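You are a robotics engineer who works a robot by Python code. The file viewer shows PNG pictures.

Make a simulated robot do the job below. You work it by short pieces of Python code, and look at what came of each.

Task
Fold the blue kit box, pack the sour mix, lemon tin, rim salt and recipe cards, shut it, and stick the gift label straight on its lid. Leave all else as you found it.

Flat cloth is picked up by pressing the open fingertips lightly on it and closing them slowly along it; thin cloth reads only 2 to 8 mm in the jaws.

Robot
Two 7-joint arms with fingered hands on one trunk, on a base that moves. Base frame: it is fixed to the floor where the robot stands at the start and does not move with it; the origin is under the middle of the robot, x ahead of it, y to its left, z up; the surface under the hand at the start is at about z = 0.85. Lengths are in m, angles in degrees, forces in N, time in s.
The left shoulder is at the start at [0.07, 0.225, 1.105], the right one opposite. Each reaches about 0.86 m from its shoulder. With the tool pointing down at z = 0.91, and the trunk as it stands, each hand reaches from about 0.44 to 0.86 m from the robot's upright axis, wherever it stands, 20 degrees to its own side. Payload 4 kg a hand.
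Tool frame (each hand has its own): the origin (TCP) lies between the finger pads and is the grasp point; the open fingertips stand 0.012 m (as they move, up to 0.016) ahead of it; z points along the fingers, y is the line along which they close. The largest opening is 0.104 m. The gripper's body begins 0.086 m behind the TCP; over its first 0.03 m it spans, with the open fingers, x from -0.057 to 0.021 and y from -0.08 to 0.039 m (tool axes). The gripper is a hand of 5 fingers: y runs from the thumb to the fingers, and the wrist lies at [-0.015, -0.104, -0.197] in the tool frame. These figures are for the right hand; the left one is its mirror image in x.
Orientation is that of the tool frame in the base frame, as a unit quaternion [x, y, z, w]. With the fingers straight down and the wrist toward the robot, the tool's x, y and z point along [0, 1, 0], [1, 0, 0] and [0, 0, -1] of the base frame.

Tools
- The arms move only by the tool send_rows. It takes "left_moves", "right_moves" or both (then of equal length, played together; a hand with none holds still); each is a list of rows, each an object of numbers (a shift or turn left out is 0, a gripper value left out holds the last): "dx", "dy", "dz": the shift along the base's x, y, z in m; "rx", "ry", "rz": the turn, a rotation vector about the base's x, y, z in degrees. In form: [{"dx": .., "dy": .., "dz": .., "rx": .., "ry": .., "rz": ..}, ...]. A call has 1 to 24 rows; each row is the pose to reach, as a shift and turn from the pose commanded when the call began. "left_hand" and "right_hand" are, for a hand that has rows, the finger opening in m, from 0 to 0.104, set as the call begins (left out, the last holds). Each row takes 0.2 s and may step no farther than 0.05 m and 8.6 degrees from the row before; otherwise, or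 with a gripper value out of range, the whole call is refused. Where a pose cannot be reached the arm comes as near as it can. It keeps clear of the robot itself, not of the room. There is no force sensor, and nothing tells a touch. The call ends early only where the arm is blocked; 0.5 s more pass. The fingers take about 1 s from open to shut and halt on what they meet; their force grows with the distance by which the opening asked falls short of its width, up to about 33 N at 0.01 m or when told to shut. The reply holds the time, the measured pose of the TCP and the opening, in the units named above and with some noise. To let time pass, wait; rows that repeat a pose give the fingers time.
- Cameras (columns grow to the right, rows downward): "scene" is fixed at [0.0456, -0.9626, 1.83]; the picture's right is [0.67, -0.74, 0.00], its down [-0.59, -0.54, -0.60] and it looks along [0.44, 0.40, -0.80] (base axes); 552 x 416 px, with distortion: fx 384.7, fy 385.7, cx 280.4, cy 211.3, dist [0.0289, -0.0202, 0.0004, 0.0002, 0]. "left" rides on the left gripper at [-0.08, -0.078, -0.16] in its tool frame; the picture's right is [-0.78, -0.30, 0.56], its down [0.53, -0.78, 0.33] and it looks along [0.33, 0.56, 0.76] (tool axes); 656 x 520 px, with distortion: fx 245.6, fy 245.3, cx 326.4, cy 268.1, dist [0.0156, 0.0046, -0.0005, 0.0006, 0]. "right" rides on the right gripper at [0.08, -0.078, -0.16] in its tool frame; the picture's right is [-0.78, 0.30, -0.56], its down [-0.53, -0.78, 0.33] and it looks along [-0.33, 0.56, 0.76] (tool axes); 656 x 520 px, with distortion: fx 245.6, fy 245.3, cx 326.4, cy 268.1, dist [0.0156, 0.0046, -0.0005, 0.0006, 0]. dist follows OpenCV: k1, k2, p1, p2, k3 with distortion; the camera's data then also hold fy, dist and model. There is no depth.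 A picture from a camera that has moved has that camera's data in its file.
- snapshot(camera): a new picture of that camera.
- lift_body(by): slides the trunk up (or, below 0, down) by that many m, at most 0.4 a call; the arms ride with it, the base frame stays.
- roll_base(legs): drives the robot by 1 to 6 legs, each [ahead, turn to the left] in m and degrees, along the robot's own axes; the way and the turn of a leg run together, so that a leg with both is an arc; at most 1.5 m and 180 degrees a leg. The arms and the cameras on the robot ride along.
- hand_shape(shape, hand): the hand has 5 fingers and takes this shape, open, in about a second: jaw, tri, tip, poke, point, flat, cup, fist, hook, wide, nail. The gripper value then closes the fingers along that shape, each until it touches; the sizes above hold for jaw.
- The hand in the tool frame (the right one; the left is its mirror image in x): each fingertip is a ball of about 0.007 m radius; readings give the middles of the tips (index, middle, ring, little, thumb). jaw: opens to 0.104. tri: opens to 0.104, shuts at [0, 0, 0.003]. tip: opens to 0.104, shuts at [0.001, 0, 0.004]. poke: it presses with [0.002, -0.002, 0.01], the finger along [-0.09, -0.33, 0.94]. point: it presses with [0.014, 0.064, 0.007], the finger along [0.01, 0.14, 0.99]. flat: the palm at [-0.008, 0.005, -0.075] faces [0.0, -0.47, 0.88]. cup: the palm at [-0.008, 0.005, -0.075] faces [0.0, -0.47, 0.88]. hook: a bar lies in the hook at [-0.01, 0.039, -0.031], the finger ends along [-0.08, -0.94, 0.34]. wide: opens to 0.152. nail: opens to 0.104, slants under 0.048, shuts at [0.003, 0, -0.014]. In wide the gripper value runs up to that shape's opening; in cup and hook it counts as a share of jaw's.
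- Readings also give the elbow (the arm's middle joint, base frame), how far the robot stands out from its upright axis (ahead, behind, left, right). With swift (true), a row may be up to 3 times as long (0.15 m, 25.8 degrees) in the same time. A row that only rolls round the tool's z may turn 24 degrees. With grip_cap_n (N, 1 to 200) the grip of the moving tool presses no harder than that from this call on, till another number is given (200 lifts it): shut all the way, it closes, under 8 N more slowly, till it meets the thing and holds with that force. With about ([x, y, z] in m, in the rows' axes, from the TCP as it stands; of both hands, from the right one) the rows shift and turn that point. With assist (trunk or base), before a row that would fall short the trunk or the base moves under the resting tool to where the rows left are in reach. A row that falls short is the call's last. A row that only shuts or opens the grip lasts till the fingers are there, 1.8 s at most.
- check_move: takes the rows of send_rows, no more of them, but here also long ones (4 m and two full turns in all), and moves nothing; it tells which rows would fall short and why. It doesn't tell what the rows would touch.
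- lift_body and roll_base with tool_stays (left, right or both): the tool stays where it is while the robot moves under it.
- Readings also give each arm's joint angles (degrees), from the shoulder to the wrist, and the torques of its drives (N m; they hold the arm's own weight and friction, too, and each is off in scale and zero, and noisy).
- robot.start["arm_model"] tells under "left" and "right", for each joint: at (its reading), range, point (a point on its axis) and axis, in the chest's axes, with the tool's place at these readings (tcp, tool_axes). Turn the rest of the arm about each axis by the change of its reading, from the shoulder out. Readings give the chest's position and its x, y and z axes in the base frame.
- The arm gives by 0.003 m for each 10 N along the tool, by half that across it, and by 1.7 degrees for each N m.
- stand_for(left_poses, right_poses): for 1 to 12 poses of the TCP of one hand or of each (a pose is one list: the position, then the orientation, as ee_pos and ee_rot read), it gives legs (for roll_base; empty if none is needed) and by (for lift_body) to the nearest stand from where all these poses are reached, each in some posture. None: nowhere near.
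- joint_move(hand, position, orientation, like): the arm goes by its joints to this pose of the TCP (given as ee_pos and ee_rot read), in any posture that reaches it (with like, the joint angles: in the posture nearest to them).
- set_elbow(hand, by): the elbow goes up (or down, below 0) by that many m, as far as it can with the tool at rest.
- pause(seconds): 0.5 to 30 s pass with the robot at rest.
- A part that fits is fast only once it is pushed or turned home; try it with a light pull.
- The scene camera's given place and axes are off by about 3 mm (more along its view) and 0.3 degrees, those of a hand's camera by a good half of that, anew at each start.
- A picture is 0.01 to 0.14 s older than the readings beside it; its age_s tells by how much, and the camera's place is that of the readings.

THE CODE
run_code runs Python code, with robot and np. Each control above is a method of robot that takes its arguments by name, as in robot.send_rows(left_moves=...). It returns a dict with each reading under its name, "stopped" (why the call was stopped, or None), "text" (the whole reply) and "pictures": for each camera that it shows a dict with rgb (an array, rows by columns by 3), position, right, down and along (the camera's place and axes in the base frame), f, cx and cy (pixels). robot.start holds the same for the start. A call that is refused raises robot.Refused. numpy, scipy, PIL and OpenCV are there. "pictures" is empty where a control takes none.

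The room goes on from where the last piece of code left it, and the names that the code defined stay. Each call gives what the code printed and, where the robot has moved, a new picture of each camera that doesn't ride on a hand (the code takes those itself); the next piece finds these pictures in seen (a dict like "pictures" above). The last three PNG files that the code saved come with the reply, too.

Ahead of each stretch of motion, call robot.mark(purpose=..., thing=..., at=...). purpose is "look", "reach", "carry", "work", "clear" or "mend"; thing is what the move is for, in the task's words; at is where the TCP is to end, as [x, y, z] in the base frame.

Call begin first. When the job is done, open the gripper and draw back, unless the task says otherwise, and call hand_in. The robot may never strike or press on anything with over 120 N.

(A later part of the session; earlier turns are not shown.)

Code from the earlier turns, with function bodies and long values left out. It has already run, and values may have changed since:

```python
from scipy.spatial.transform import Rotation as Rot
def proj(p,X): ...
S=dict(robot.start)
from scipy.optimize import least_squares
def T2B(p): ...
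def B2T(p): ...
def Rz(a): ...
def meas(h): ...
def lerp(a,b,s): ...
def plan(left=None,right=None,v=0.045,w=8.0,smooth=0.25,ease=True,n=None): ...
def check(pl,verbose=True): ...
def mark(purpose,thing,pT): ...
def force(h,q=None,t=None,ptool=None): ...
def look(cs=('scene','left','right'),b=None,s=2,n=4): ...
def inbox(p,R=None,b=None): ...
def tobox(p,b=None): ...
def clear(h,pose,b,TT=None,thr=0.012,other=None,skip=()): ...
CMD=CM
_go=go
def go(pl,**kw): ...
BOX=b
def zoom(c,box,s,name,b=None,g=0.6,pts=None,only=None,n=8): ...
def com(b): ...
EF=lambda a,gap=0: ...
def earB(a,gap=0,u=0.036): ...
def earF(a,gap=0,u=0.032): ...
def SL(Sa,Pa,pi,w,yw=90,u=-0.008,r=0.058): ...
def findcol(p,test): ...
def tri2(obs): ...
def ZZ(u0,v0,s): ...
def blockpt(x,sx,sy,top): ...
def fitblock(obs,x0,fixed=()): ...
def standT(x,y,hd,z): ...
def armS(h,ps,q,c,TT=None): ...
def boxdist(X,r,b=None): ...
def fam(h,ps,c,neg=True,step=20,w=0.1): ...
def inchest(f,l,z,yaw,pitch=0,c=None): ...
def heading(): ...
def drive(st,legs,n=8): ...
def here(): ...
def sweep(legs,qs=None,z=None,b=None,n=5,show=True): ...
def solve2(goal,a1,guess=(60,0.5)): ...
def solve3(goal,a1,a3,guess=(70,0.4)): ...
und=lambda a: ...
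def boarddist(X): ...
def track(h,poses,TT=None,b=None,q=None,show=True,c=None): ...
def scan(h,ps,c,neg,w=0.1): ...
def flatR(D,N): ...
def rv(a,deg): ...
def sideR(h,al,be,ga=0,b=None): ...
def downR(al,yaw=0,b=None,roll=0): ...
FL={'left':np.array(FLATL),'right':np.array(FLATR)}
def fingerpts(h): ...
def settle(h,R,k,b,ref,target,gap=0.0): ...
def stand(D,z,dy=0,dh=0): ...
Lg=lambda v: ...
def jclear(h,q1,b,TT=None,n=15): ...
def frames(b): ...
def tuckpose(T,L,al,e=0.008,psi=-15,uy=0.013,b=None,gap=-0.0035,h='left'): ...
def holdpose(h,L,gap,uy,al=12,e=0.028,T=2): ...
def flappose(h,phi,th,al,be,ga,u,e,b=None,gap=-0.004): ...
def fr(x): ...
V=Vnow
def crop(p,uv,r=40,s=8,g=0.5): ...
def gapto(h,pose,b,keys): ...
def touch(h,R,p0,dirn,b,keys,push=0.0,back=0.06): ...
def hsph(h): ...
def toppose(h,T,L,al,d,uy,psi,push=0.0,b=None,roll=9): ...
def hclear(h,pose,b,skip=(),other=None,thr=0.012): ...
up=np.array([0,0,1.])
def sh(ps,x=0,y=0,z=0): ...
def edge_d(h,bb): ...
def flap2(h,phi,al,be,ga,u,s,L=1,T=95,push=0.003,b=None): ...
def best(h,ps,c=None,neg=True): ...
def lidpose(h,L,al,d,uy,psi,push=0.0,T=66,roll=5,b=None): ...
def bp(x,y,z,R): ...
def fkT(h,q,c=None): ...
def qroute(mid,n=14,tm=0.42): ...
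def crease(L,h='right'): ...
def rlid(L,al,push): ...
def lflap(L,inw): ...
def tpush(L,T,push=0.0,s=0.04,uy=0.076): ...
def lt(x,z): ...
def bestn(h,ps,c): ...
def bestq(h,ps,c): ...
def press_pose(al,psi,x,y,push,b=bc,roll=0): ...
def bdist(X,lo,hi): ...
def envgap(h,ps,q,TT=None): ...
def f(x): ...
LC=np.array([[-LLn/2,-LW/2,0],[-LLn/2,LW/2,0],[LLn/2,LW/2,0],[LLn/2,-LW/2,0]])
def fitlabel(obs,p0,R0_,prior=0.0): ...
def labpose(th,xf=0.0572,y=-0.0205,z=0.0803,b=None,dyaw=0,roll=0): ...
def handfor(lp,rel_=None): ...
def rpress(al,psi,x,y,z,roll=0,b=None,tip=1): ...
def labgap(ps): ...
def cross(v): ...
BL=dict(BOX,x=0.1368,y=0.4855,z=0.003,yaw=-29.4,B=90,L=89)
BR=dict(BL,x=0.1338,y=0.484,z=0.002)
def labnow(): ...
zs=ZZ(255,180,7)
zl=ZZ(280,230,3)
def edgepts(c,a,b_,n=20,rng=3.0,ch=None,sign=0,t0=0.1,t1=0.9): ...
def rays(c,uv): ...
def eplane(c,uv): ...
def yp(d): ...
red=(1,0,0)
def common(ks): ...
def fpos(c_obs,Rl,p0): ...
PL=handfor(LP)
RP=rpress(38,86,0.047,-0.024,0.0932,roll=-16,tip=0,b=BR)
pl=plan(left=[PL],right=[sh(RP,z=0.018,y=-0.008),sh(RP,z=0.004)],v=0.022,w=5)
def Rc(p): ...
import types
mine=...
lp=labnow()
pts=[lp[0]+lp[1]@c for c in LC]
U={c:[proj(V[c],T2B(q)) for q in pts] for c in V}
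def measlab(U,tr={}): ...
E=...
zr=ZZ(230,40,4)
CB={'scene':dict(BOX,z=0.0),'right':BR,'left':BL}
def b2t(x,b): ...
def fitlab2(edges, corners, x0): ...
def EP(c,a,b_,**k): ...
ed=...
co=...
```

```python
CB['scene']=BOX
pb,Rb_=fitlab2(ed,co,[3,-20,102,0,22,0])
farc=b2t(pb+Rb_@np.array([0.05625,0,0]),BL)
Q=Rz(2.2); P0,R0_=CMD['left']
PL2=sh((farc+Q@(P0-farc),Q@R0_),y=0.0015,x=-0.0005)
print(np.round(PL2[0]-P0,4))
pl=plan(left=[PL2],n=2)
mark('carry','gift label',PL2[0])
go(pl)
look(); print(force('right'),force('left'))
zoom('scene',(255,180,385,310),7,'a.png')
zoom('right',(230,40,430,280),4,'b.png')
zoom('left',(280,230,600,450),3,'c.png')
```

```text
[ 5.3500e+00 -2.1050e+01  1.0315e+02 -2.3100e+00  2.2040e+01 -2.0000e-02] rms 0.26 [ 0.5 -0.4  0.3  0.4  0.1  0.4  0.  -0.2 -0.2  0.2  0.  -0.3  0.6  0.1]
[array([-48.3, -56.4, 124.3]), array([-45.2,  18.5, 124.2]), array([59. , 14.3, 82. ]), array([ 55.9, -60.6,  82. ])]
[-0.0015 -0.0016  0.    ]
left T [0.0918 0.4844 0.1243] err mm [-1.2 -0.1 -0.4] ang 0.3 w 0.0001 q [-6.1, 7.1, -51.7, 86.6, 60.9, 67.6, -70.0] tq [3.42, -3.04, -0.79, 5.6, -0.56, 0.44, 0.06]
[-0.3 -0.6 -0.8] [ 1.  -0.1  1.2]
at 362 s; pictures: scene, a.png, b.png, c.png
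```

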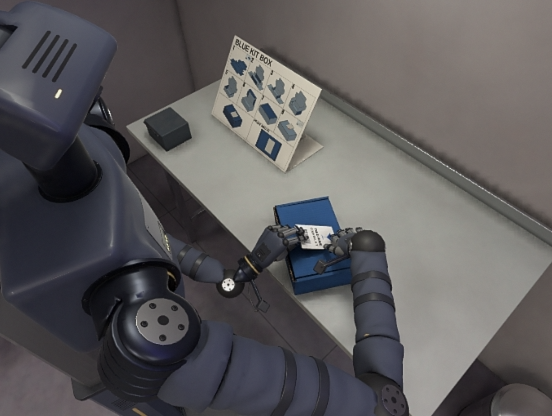

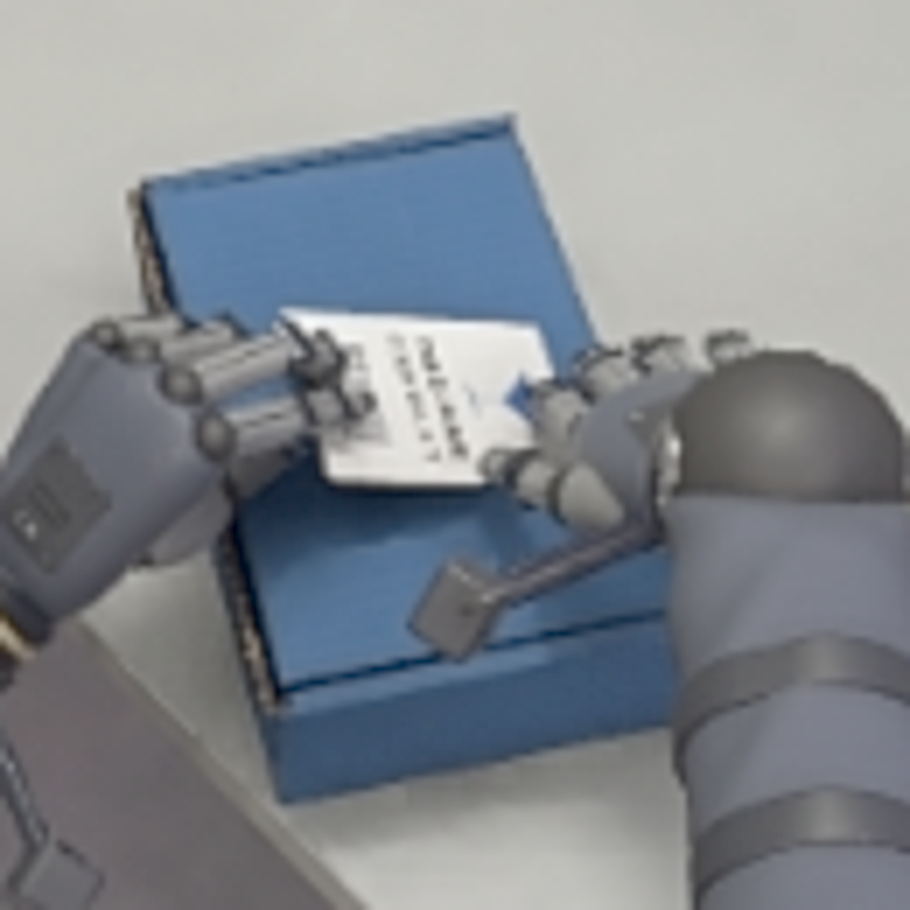

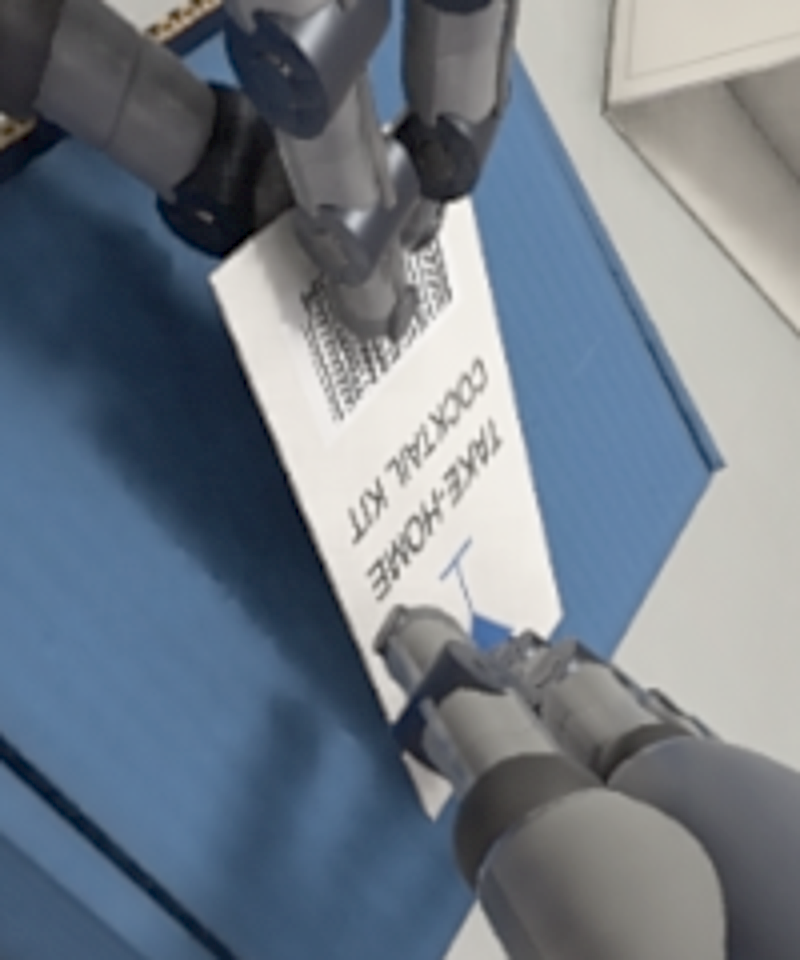

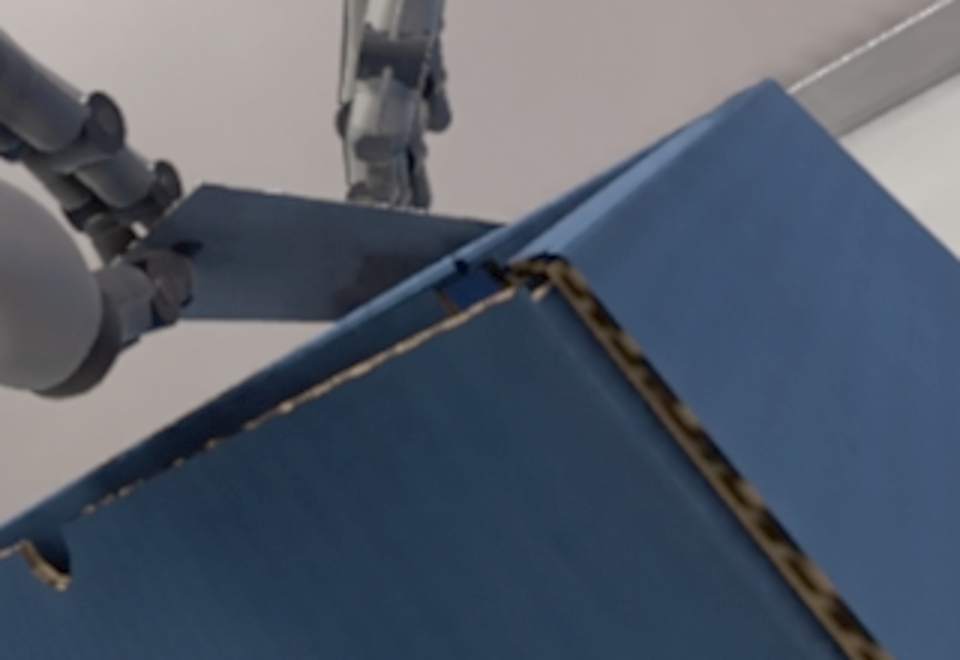

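```python
ed={'s_r':('scene',0,3,EP('scene',zs(327,482),zs(475,487))),'s_l':('scene',1,2,EP('scene',zs(283,307),zs(537,323))),
    'r_r':('right',0,3,EP('right',zr(210,273),zr(385,715))),'r_l':('right',1,2,EP('right',zr(471,200),zr(563,613))),
    'r_n':('right',0,1,EP('right',zr(210,273),zr(292,205),n=8)),
    'l_r':('left',0,3,np.r_[EP('left',zl(203,182),zl(345,202),n=10),EP('left',zl(432,213),zl(505,223),n=6)]),'l_l':('left',1,2,EP('left',zl(185,319),zl(340,321))),
    'l_n':('left',0,1,EP('left',zl(203,182),zl(150,233),n=8,t1=0.5))}
co=[('scene',0,zs(327,483),0.5),('scene',1,zs(281,307),0.5),('scene',2,zs(538,323),0.5),('right',0,zr(210,273),0.5),('right',2,zr(563,613),0.5),('right',3,zr(434,824),0.5),('left',0,zl(203,182),0.5)]
pb,Rb_=fitlab2(ed,co,[3,-20,102,0,22,0])
print('right tips',[np.round(tobox(meas('right')[0]+meas('right')[1]@np.array(t),BR),4) for t in S['right_fingertips']])
```

```text
[  4.73 -21.24 102.79  -0.67  21.93   0.28] rms 0.25 [ 0.6 -0.4  0.5  0.4 -0.   0.4 -0.1  0.2 -0.1  0.3 -0.3 -0.5  0.1  0.3]
[array([-48. , -58.1, 123.6]), array([-46.9,  16.9, 124. ]), array([57.4, 15.6, 81.9]), array([ 56.4, -59.3,  81.6])]
right tips [array([ 0.0468, -0.024 ,  0.0969]), array([ 0.0698, -0.0132,  0.0937]), array([ 0.0897, -0.0197,  0.1059]), array([ 0.1104, -0.0365,  0.1287]), array([ 0.017 , -0.0624,  0.1211])]
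at 362 s; pictures: none, as the robot has not moved
```

```python
RP1=rpress(38,86,0.0475,-0.023,0.0895,roll=-16,tip=0,b=BR)
mark('work','gift label',RP1[0])
go(plan(right=[RP1],n=3))
look(); print(force('right'),force('left'))
print('right tips',[np.round(tobox(meas('right')[0]+meas('right')[1]@np.array(t),BR),4) for t in S['right_fingertips']])
zoom('scene',(255,180,385,310),7,'a.png')
zoom('right',(230,40,430,280),4,'b.png')
zoom('left',(280,230,600,450),3,'c.png')
```

```text
right T [0.1367 0.3431 0.088 ] err mm [ 0.5 -1.9  1.6] ang 0.3 w 0.0959 q [58.7, 35.6, -81.9, 93.5, 63.7, -52.2, -26.1] tq [13.1, 1.29, 6.48, 2.98, 0.16, 0.52, -0.1]
[-0.2 -0.8  1.4] [ 1.9 -0.4  0.5]
right tips [array([ 0.0478, -0.0248,  0.0918]), array([ 0.0715, -0.0129,  0.0877]), array([ 0.0914, -0.0195,  0.0999]), array([ 0.1121, -0.0366,  0.1226]), array([ 0.0186, -0.0623,  0.1148])]
at 363 s; pictures: scene, a.png, b.png, c.png
```

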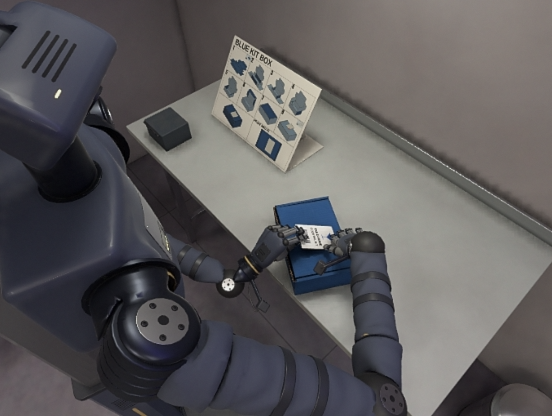

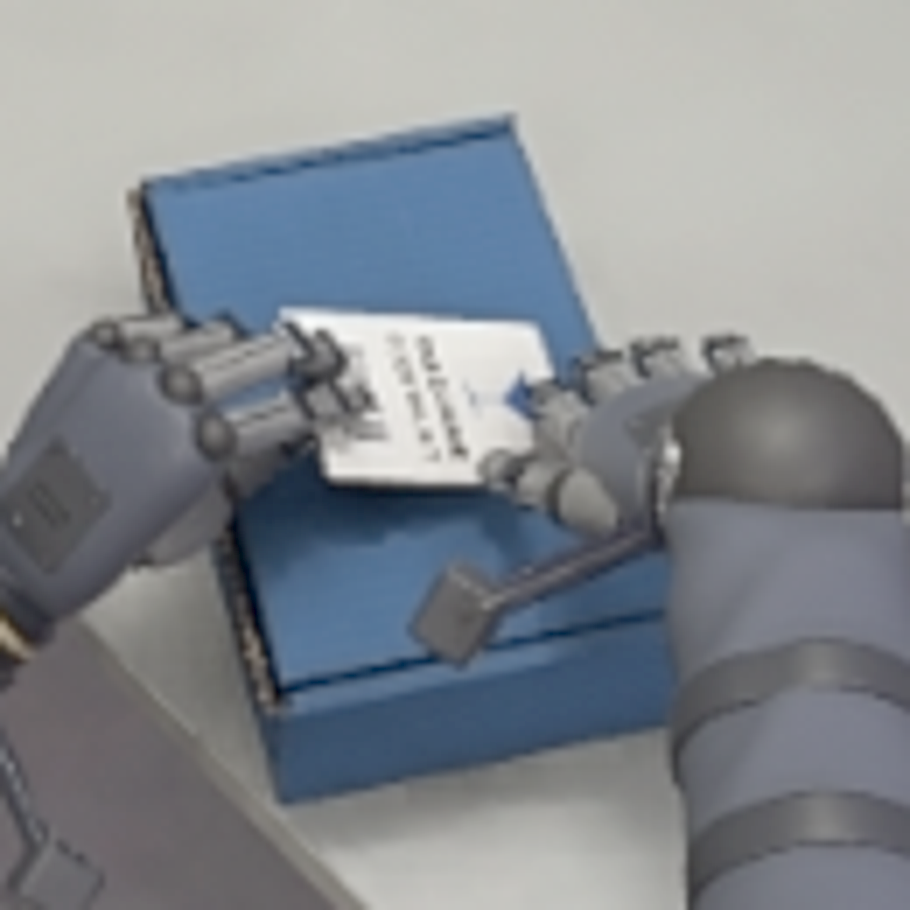

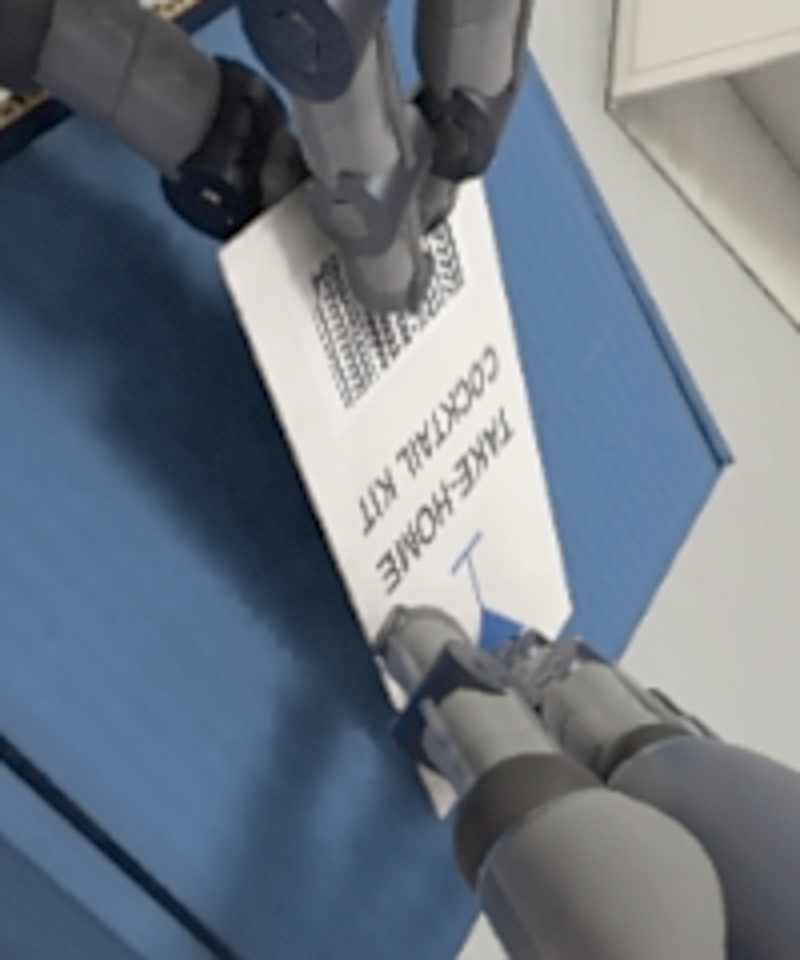

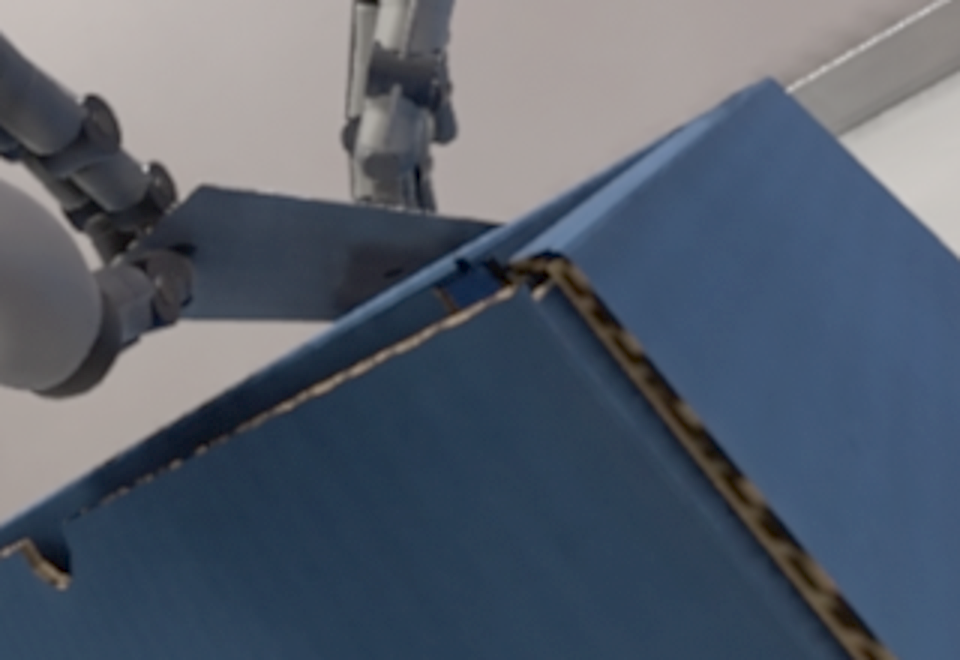

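```python
L0=CMD['left']; RPa=CMD['right']
RP2=rpress(38,86,0.0475,-0.023,0.0875,roll=-19,tip=0,b=BR)
RP3=rpress(38,86,0.0475,-0.023,0.0850,roll=-24,tip=0,b=BR)
print([np.round(tobox(RP3[0]+RP3[1]@t,BR),4) for t in FL['right']],hclear('right',RP3,BR,thr=0.02))
Ls=[L0,L0,sh(L0,x=-0.004),sh(L0,x=-0.012,z=-0.001),sh(L0,x=-0.022,z=-0.001),sh(L0,x=-0.032),sh(L0,x=-0.040,z=0.002)]
Rs=[lerp(RPa,RP2,0.5),RP2,lerp(RP2,RP3,0.2),lerp(RP2,RP3,0.4),lerp(RP2,RP3,0.7),RP3,RP3]
pl={'left':Ls,'right':Rs}
print(check(pl,False)['text'])
for P_ in Ls: print(clear('left',P_,BL,None,0.03))
```

```text
[array([ 0.0475, -0.023 ,  0.085 ]), array([ 0.068 , -0.0099,  0.0848]), array([ 0.0887, -0.013 ,  0.098 ]), array([ 0.1091, -0.0319,  0.1185]), array([ 0.0182, -0.0623,  0.1043])] {'B': ('mid', 6), 'L': ('idx', -4)}
every row is in reach
left fingertips at the last pose, as now bent (base frame): [[0.469, -0.613, 0.976], [0.473, -0.598, 0.979], [0.41, -0.569, 0.993], [0.407, -0.557, 0.994], [0.467, -0.605, 0.968]]
right fingertips at the last pose, as now bent (base frame): [[0.567, -0.68, 0.935], [0.593, -0.682, 0.935], [0.606, -0.696, 0.948], [0.613, -0.719, 0.972], [0.52, -0.696, 0.955]]
{'F': ('link', 15), 'L': ('link', 13), 'T': ('link', 13)}
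{'F': ('link', 15), 'L': ('link', 13), 'T': ('link', 13)}
{'F': ('link', 15), 'L': ('link', 14), 'T': ('link', 14)}
{'F': ('link', 16), 'L': ('link', 14), 'T': ('link', 14)}
{'F': ('link', 17), 'L': ('link', 15), 'T': ('link', 15)}
{'F': ('link', 19), 'L': ('link', 17), 'T': ('link', 17)}
{'F': ('link', 21), 'L': ('link', 21), 'T': ('link', 21)}
at 363 s; pictures: scene
```

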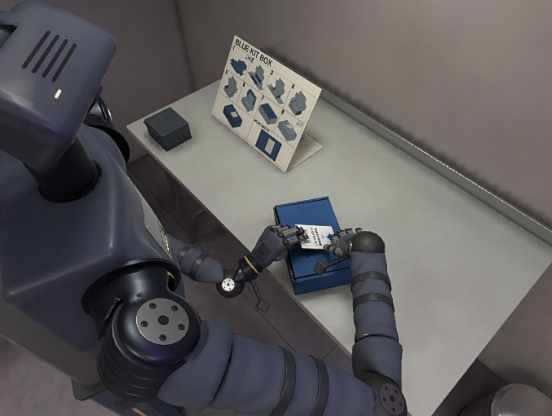

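```python
mark('clear','gift label',Ls[-1][0])
_go(pl,lw=0.013)
look(); print(force('right'),force('left'))
print('right tips',[np.round(tobox(meas('right')[0]+meas('right')[1]@np.array(t),BR),4) for t in S['right_fingertips']])
zoom('scene',(255,180,385,310),7,'a.png')
zoom('right',(130,0,450,320),3,'b.png')
zoom('left',(280,230,600,450),3,'c.png')
```

```text
left T [0.0576 0.5044 0.1264] err mm [-0.6  0.2 -0.3] ang 0.3 w 0.0121 q [-11.4, 10.0, -52.6, 91.6, 58.8, 69.4, -70.6] tq [2.1, -2.33, -1.57, 4.92, -0.85, 0.58, 0.0]
right T [0.1445 0.3437 0.0871] err mm [-0.2  0.9  1.5] ang 0.5 w 0.0959 q [58.4, 36.0, -83.0, 95.0, 58.5, -49.9, -28.8] tq [12.91, 0.87, 5.68, 2.78, -0.09, 0.13, -0.06]
[0.3 0.  2.2] [ 2.6 -0.5  0.8]
right tips [array([ 0.046 , -0.0227,  0.0874]), array([ 0.069 , -0.0089,  0.0858]), array([ 0.0879, -0.0139,  0.1002]), array([ 0.1072, -0.0291,  0.1252]), array([ 0.0177, -0.0625,  0.1073])]
at 364 s; pictures: scene, a.png, b.png, c.png
```

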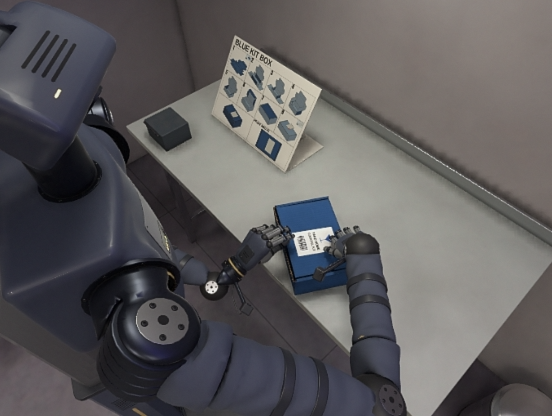

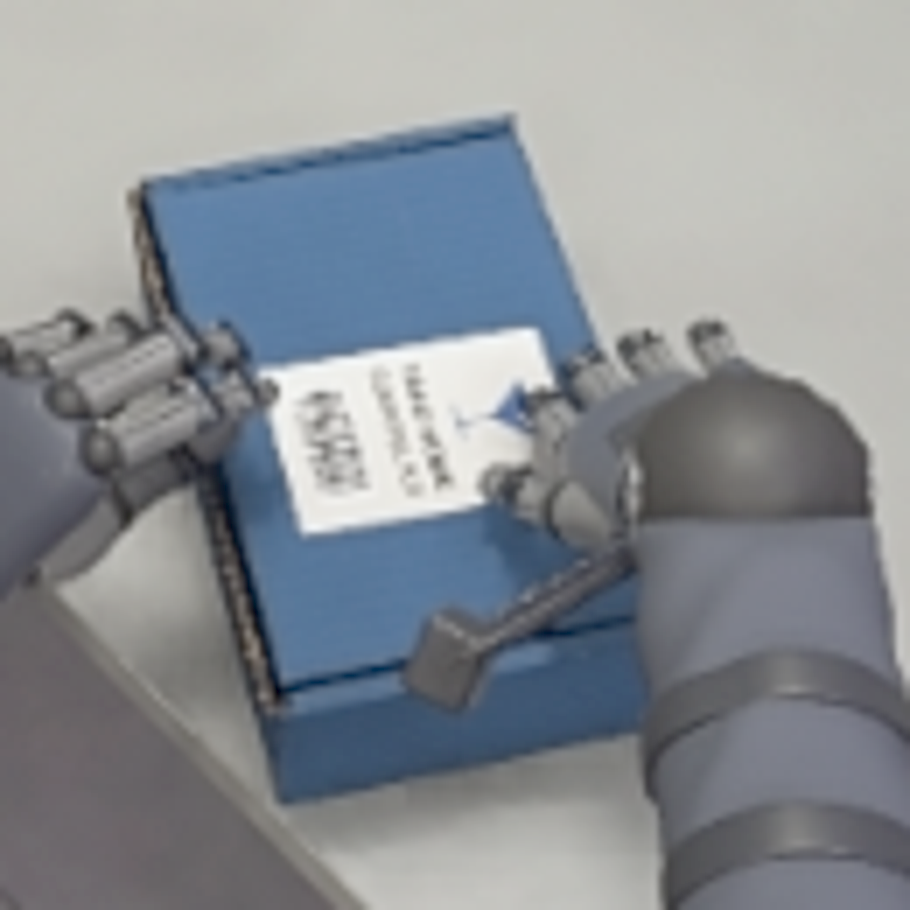

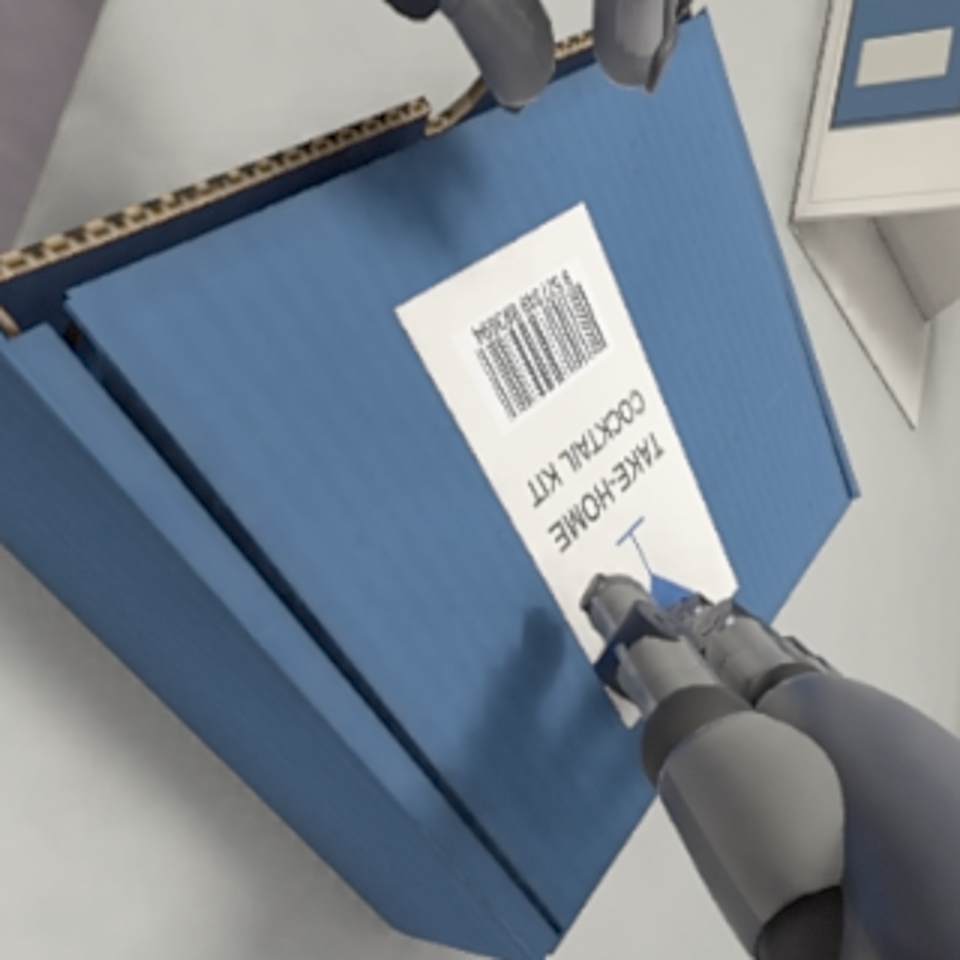

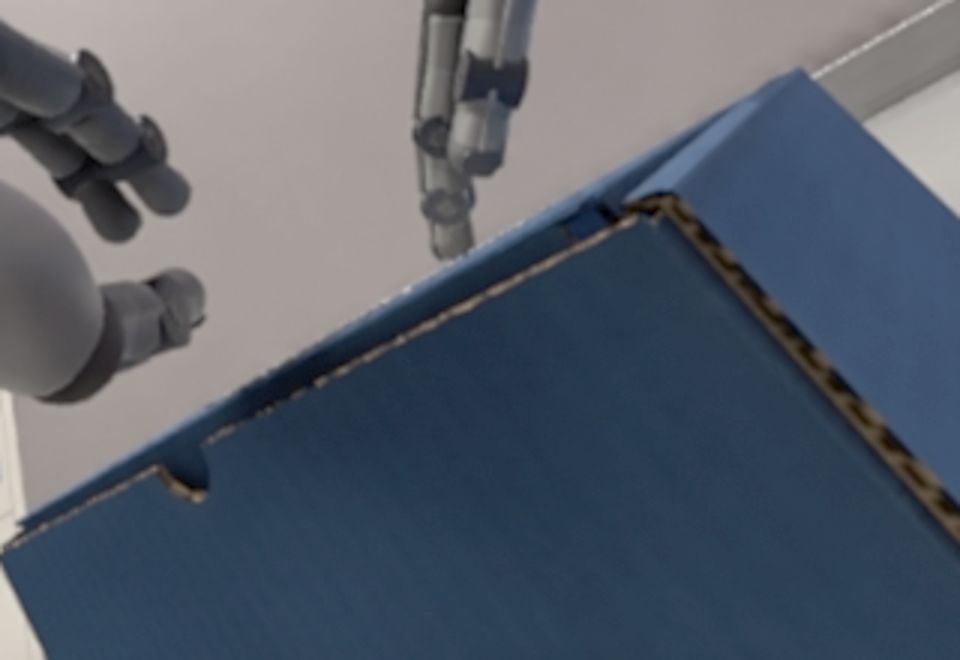

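```python
zr=ZZ(130,0,3)
def flatfit():
    ed={'s_r':('scene',0,3,EP('scene',zs(303,534),zs(480,506))),'s_l':('scene',1,2,EP('scene',zs(270,369),zs(535,326))),'s_n':('scene',0,1,EP('scene',zs(303,534),zs(272,410),n=10)),
    'r_r':('right',0,3,EP('right',zr(395,309),zr(590,660))),'r_l':('right',1,2,EP('right',zr(582,202),zr(738,588))),
    'r_n':('right',0,1,EP('right',zr(395,309),zr(582,202)))}
    co=[('scene',0,zs(303,534),0.5),('scene',2,zs(536,326),0.5),('right',0,zr(395,309),0.5),('right',1,zr(582,202),0.5),('right',2,zr(738,588),0.5),('right',3,zr(629,728),0.5)]
    return ed,co
ed,co=flatfit()
pb,Rb_=fitlab2(ed,co,[0,-20,82,0,0,0])
E={k:eplane(v[0],v[3]) for k,v in ed.items()}
E['r_topL']=eplane('right',EP('right',zr(770,200),zr(858,490),rng=1.5))
E['r_back']=eplane('right',EP('right',zr(856,497),zr(775,615),rng=1.5))
E['r_front']=eplane('right',EP('right',zr(70,292),zr(400,150),rng=1.5))
for k,v in E.items(): print(k,round(v[1],2),'horiz yaw',yp(np.cross(v[0],[0,0,1])))
```

```text
[ -1.46 -20.56  81.8   -0.89   1.78   0.41] rms 0.1 [ 0.1  0.1 -0.3  0.3 -0.1  0.   0.3  0.1  0.  -0.3 -0.  -0.1]
[array([-58.3, -57.2,  83.3]), array([-57.1,  17.8,  83.8]), array([55.3, 16.1, 80.3]), array([ 54.2, -58.9,  79.8])]
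s_r 0.08 horiz yaw (-31.8, 0.0)
s_l 0.09 horiz yaw (-31.25, 0.0)
s_n 0.05 horiz yaw (60.37, -0.0)
r_r 0.05 horiz yaw (-32.0, 0.0)
r_l 0.04 horiz yaw (-32.85, 0.0)
r_n 0.03 horiz yaw (59.8, -0.0)
r_topL 0.06 horiz yaw (-29.51, 0.0)
r_back 0.05 horiz yaw (60.68, -0.0)
r_front 0.05 horiz yaw (60.53, 0.0)
at 364 s; pictures: none, as the robot has not moved
```

```python
L0=CMD['left']
Lend=(L0[0]+np.array([-0.035,0.11,0.05]),Rz(10)@L0[1])
Lmid=sh(L0,x=-0.025,y=0.02,z=0.02)
RP4=rpress(38,86,0.0475,-0.0215,0.0785,roll=-27,tip=0,b=BR)
print([np.round(tobox(RP4[0]+RP4[1]@t,BR),4) for t in FL['right']],hclear('right',RP4,BR,thr=0.02))
a=plan(left=[Lmid,Lend],n=7)['left']
r=plan(right=[RP4],n=3)['right']; r=r+[RP4]*4
pl={'left':a,'right':r}
print(check(pl,False)['text'])
for P_ in a: print(clear('left',P_,BL,None,0.04))
for x in (-0.009,-0.043):
    P_=rpress(38,86,x,-0.026,0.078,roll=-24,tip=0,b=BR)
    print([np.round(tobox(P_[0]+P_[1]@t,BR),4) for t in FL['right']],hclear('right',P_,BR,thr=0.02,skip=('L',)))
    print(check(plan(right=[P_]),False)['text'][:200])
```

```text
[array([ 0.0475, -0.0215,  0.0785]), array([ 0.0676, -0.0078,  0.0791]), array([ 0.0878, -0.0102,  0.0931]), array([ 0.1079, -0.0283,  0.1145]), array([ 0.0187, -0.0617,  0.0967])] {'B': ('mid', 6), 'L': ('idx', -8)}
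every row is in reach
left fingertips at the last pose, as now bent (base frame): [[0.451, -0.502, 1.038], [0.452, -0.485, 1.04], [0.389, -0.467, 1.038], [0.383, -0.455, 1.039], [0.443, -0.492, 1.012]]
right fingertips at the last pose, as now bent (base frame): [[0.568, -0.678, 0.929], [0.594, -0.68, 0.93], [0.607, -0.693, 0.944], [0.614, -0.716, 0.968], [0.521, -0.696, 0.947]]
{'F': ('link', 25), 'L': ('thumb', 26), 'T': ('thumb', 26)}
{}
{}
{}
{}
{}
{}
[array([-0.009, -0.026,  0.078]), array([ 0.0115, -0.0129,  0.0778]), array([ 0.0322, -0.016 ,  0.091 ]), array([ 0.0526, -0.0349,  0.1115]), array([-0.0383, -0.0653,  0.0973])] {}
every row is in reach
right fingertips at the last pose, as now bent (base frame): [[0.519, -0.65, 0.928], [0.545, -0.652, 0.928], [0.558, -0.666, 0.941], [0.565, -0.689, 0.965], [0.472, -0.666, 0.948
[array([-0.043, -0.026,  0.078]), array([-0.0225, -0.0129,  0.0778]), array([-0.0018, -0.016 ,  0.091 ]), array([ 0.0186, -0.0349,  0.1115]), array([-0.0723, -0.0653,  0.0973])] {'F': ('thumb', 14), 'T': ('thumb', 7)}
every row is in reach
right fingertips at the last pose, as now bent (base frame): [[0.491, -0.63, 0.928], [0.517, -0.632, 0.928], [0.53, -0.646, 0.941], [0.538, -0.67, 0.965], [0.445, -0.647, 0.948]]
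at 364 s; pictures: scene
```

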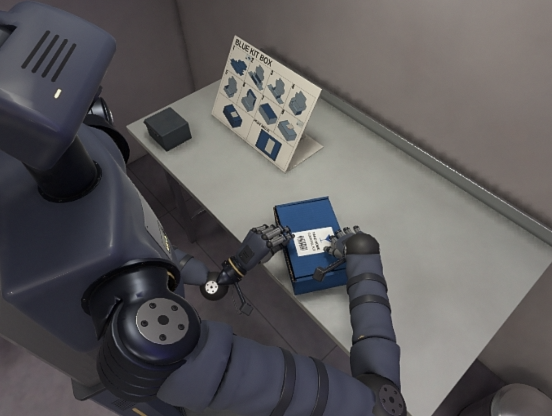

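```python
Lmid2=lerp(L0,Lend,0.62); Lmid2=(Lmid2[0]+np.array([-0.008,0,0.004]),Lmid2[1])
a=plan(left=[Lmid,Lmid2],n=6)['left']
r=plan(right=[RP4],n=3)['right']; r=r+[RP4]*3
mark('work','gift label',RP4[0])
_go({'left':a,'right':r})
look(); print(force('right'),force('left'))
print('right tips',[np.round(tobox(meas('right')[0]+meas('right')[1]@np.array(t),BR),4) for t in S['right_fingertips']])
zoom('scene',(255,180,385,310),7,'a.png')
zoom('right',(130,0,450,320),3,'b.png')
zoom('left',(280,200,656,520),3,'c.png')
```

```text
left T [0.0273 0.5729 0.1624] err mm [-1.2  0.5  0.7] ang 0.3 w 0.012 q [-20.3, 16.3, -50.6, 104.7, 58.5, 73.2, -76.0] tq [0.9, -0.86, -1.69, 5.02, -0.84, 0.42, 0.02]
right T [0.1479 0.3439 0.0849] err mm [-0.6  0.2  4.2] ang 1.6 w 0.0002 q [58.0, 36.2, -83.4, 94.9, 57.3, -47.9, -30.7] tq [11.65, 0.88, 4.65, 2.29, 0.0, 0.18, -0.14]
[-0.9 -0.8  5.8] [1.4 0.3 0.9]
right tips [array([ 0.0457, -0.0206,  0.0857]), array([ 0.0679, -0.0081,  0.0881]), array([ 0.0864, -0.012 ,  0.0998]), array([ 0.1055, -0.0269,  0.1252]), array([ 0.0179, -0.0633,  0.1038])]
at 366 s; pictures: scene, a.png, b.png, c.png
```

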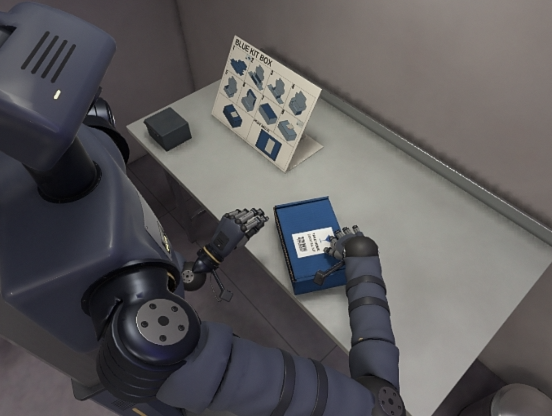

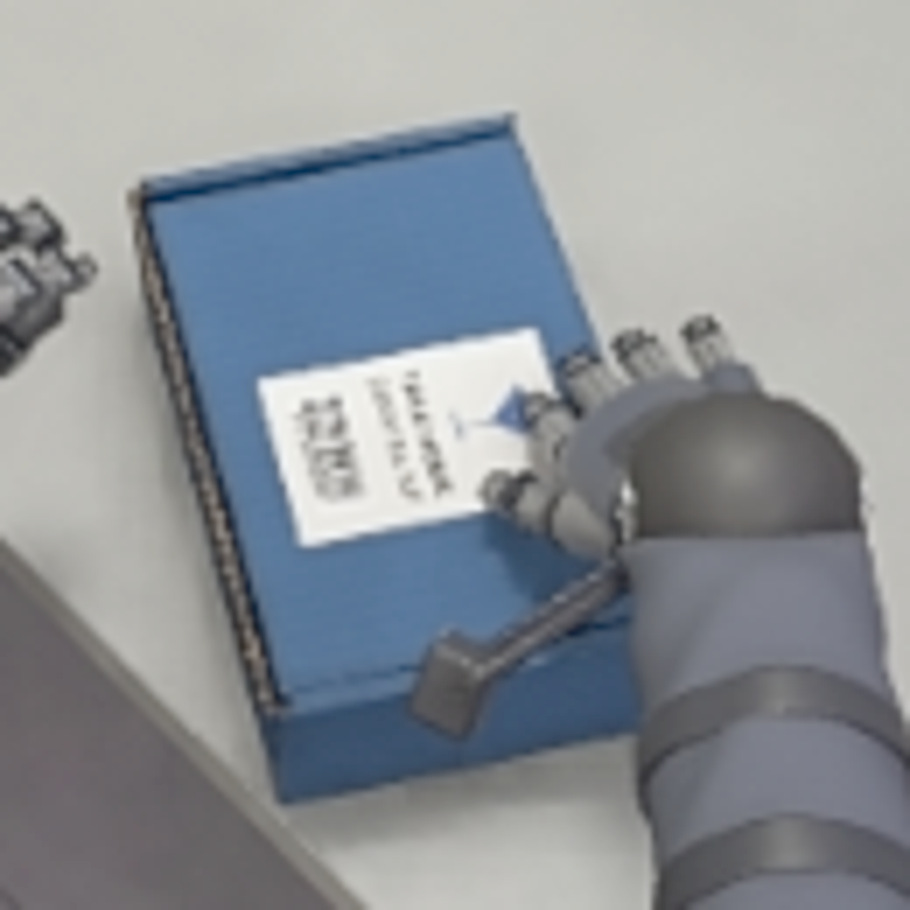

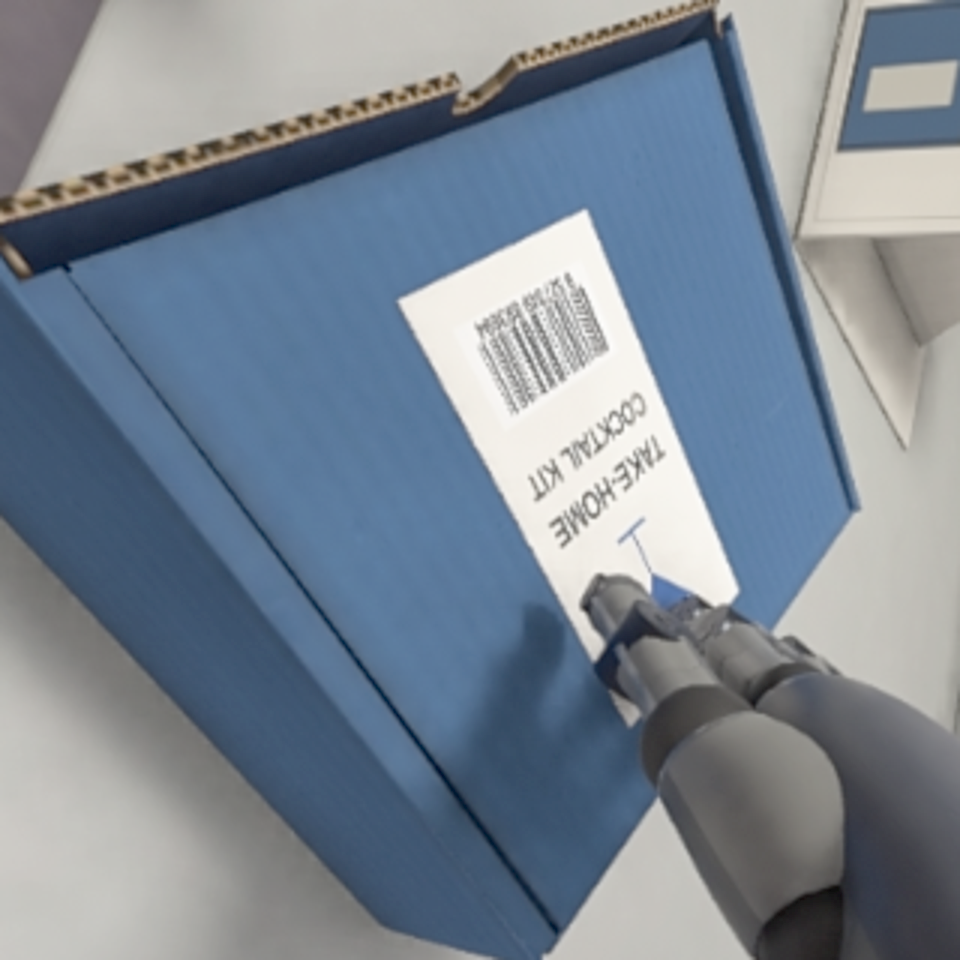

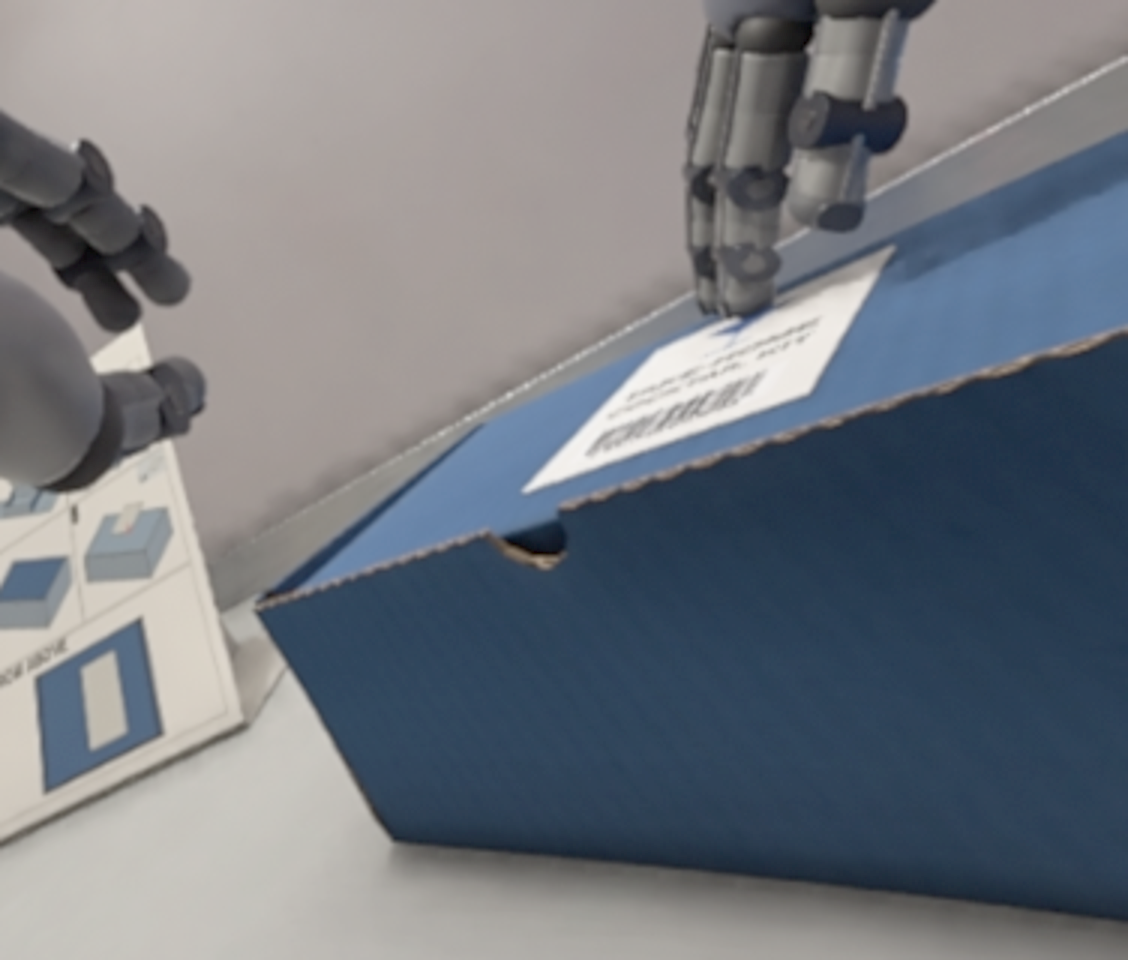

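```python
def rp(x,y,z,roll=-24): return rpress(38,86,x,y,z,roll=roll,tip=0,b=BR)
A=rp(-0.009,-0.026,0.0725)
rows=[rp(0.047,-0.022,0.090,-26),rp(0.036,-0.023,0.099,-25),rp(0.010,-0.025,0.101),rp(-0.007,-0.026,0.096),rp(-0.009,-0.026,0.087),rp(-0.009,-0.0255,0.078),A,A,A,A]
a=plan(left=[Lend],n=5)['left']; a=a+[Lend]*(len(rows)-5)
pl={'left':a,'right':rows}
print(check(pl,False)['text'][:100])
mark('work','gift label',A[0])
_go(pl,lw=0.07)
look(); print(force('right'),force('left'))
print('right tips',[np.round(tobox(meas('right')[0]+meas('right')[1]@np.array(t),BR),4) for t in S['right_fingertips']])
zoom('scene',(255,180,385,310),7,'a.png')
zoom('right',(130,0,450,320),3,'b.png')
zoom('left',(280,200,656,520),3,'c.png')
```

```text
every row is in reach
left fingertips at the last pose, as now bent (base frame): [[0.451, -0.502, 1
left T [0.0225 0.6141 0.1774] err mm [-0.7 -0.1  0.7] ang 0.1 w 0.068 q [-23.9, 20.3, -48.7, 110.8, 60.1, 75.5, -77.7] tq [-0.35, 1.26, -1.88, 5.2, -0.84, 0.32, 0.09]
right T [0.0962 0.3699 0.0804] err mm [2.2 1.9 7.3] ang 2.5 w 0.0962 q [53.6, 38.9, -83.3, 105.3, 49.1, -50.0, -19.6] tq [7.63, 1.71, 1.93, 1.7, 0.14, -0.83, -0.28]
[ 1.2  0.6 10.6] [2.6 0.4 1.1]
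right tips [array([-0.009 , -0.0225,  0.0843]), array([ 0.0137, -0.0105,  0.0862]), array([ 0.0325, -0.0153,  0.0971]), array([ 0.052 , -0.0313,  0.1215]), array([-0.0374, -0.0645,  0.1027])]
at 369 s; pictures: scene, a.png, b.png, c.png
```

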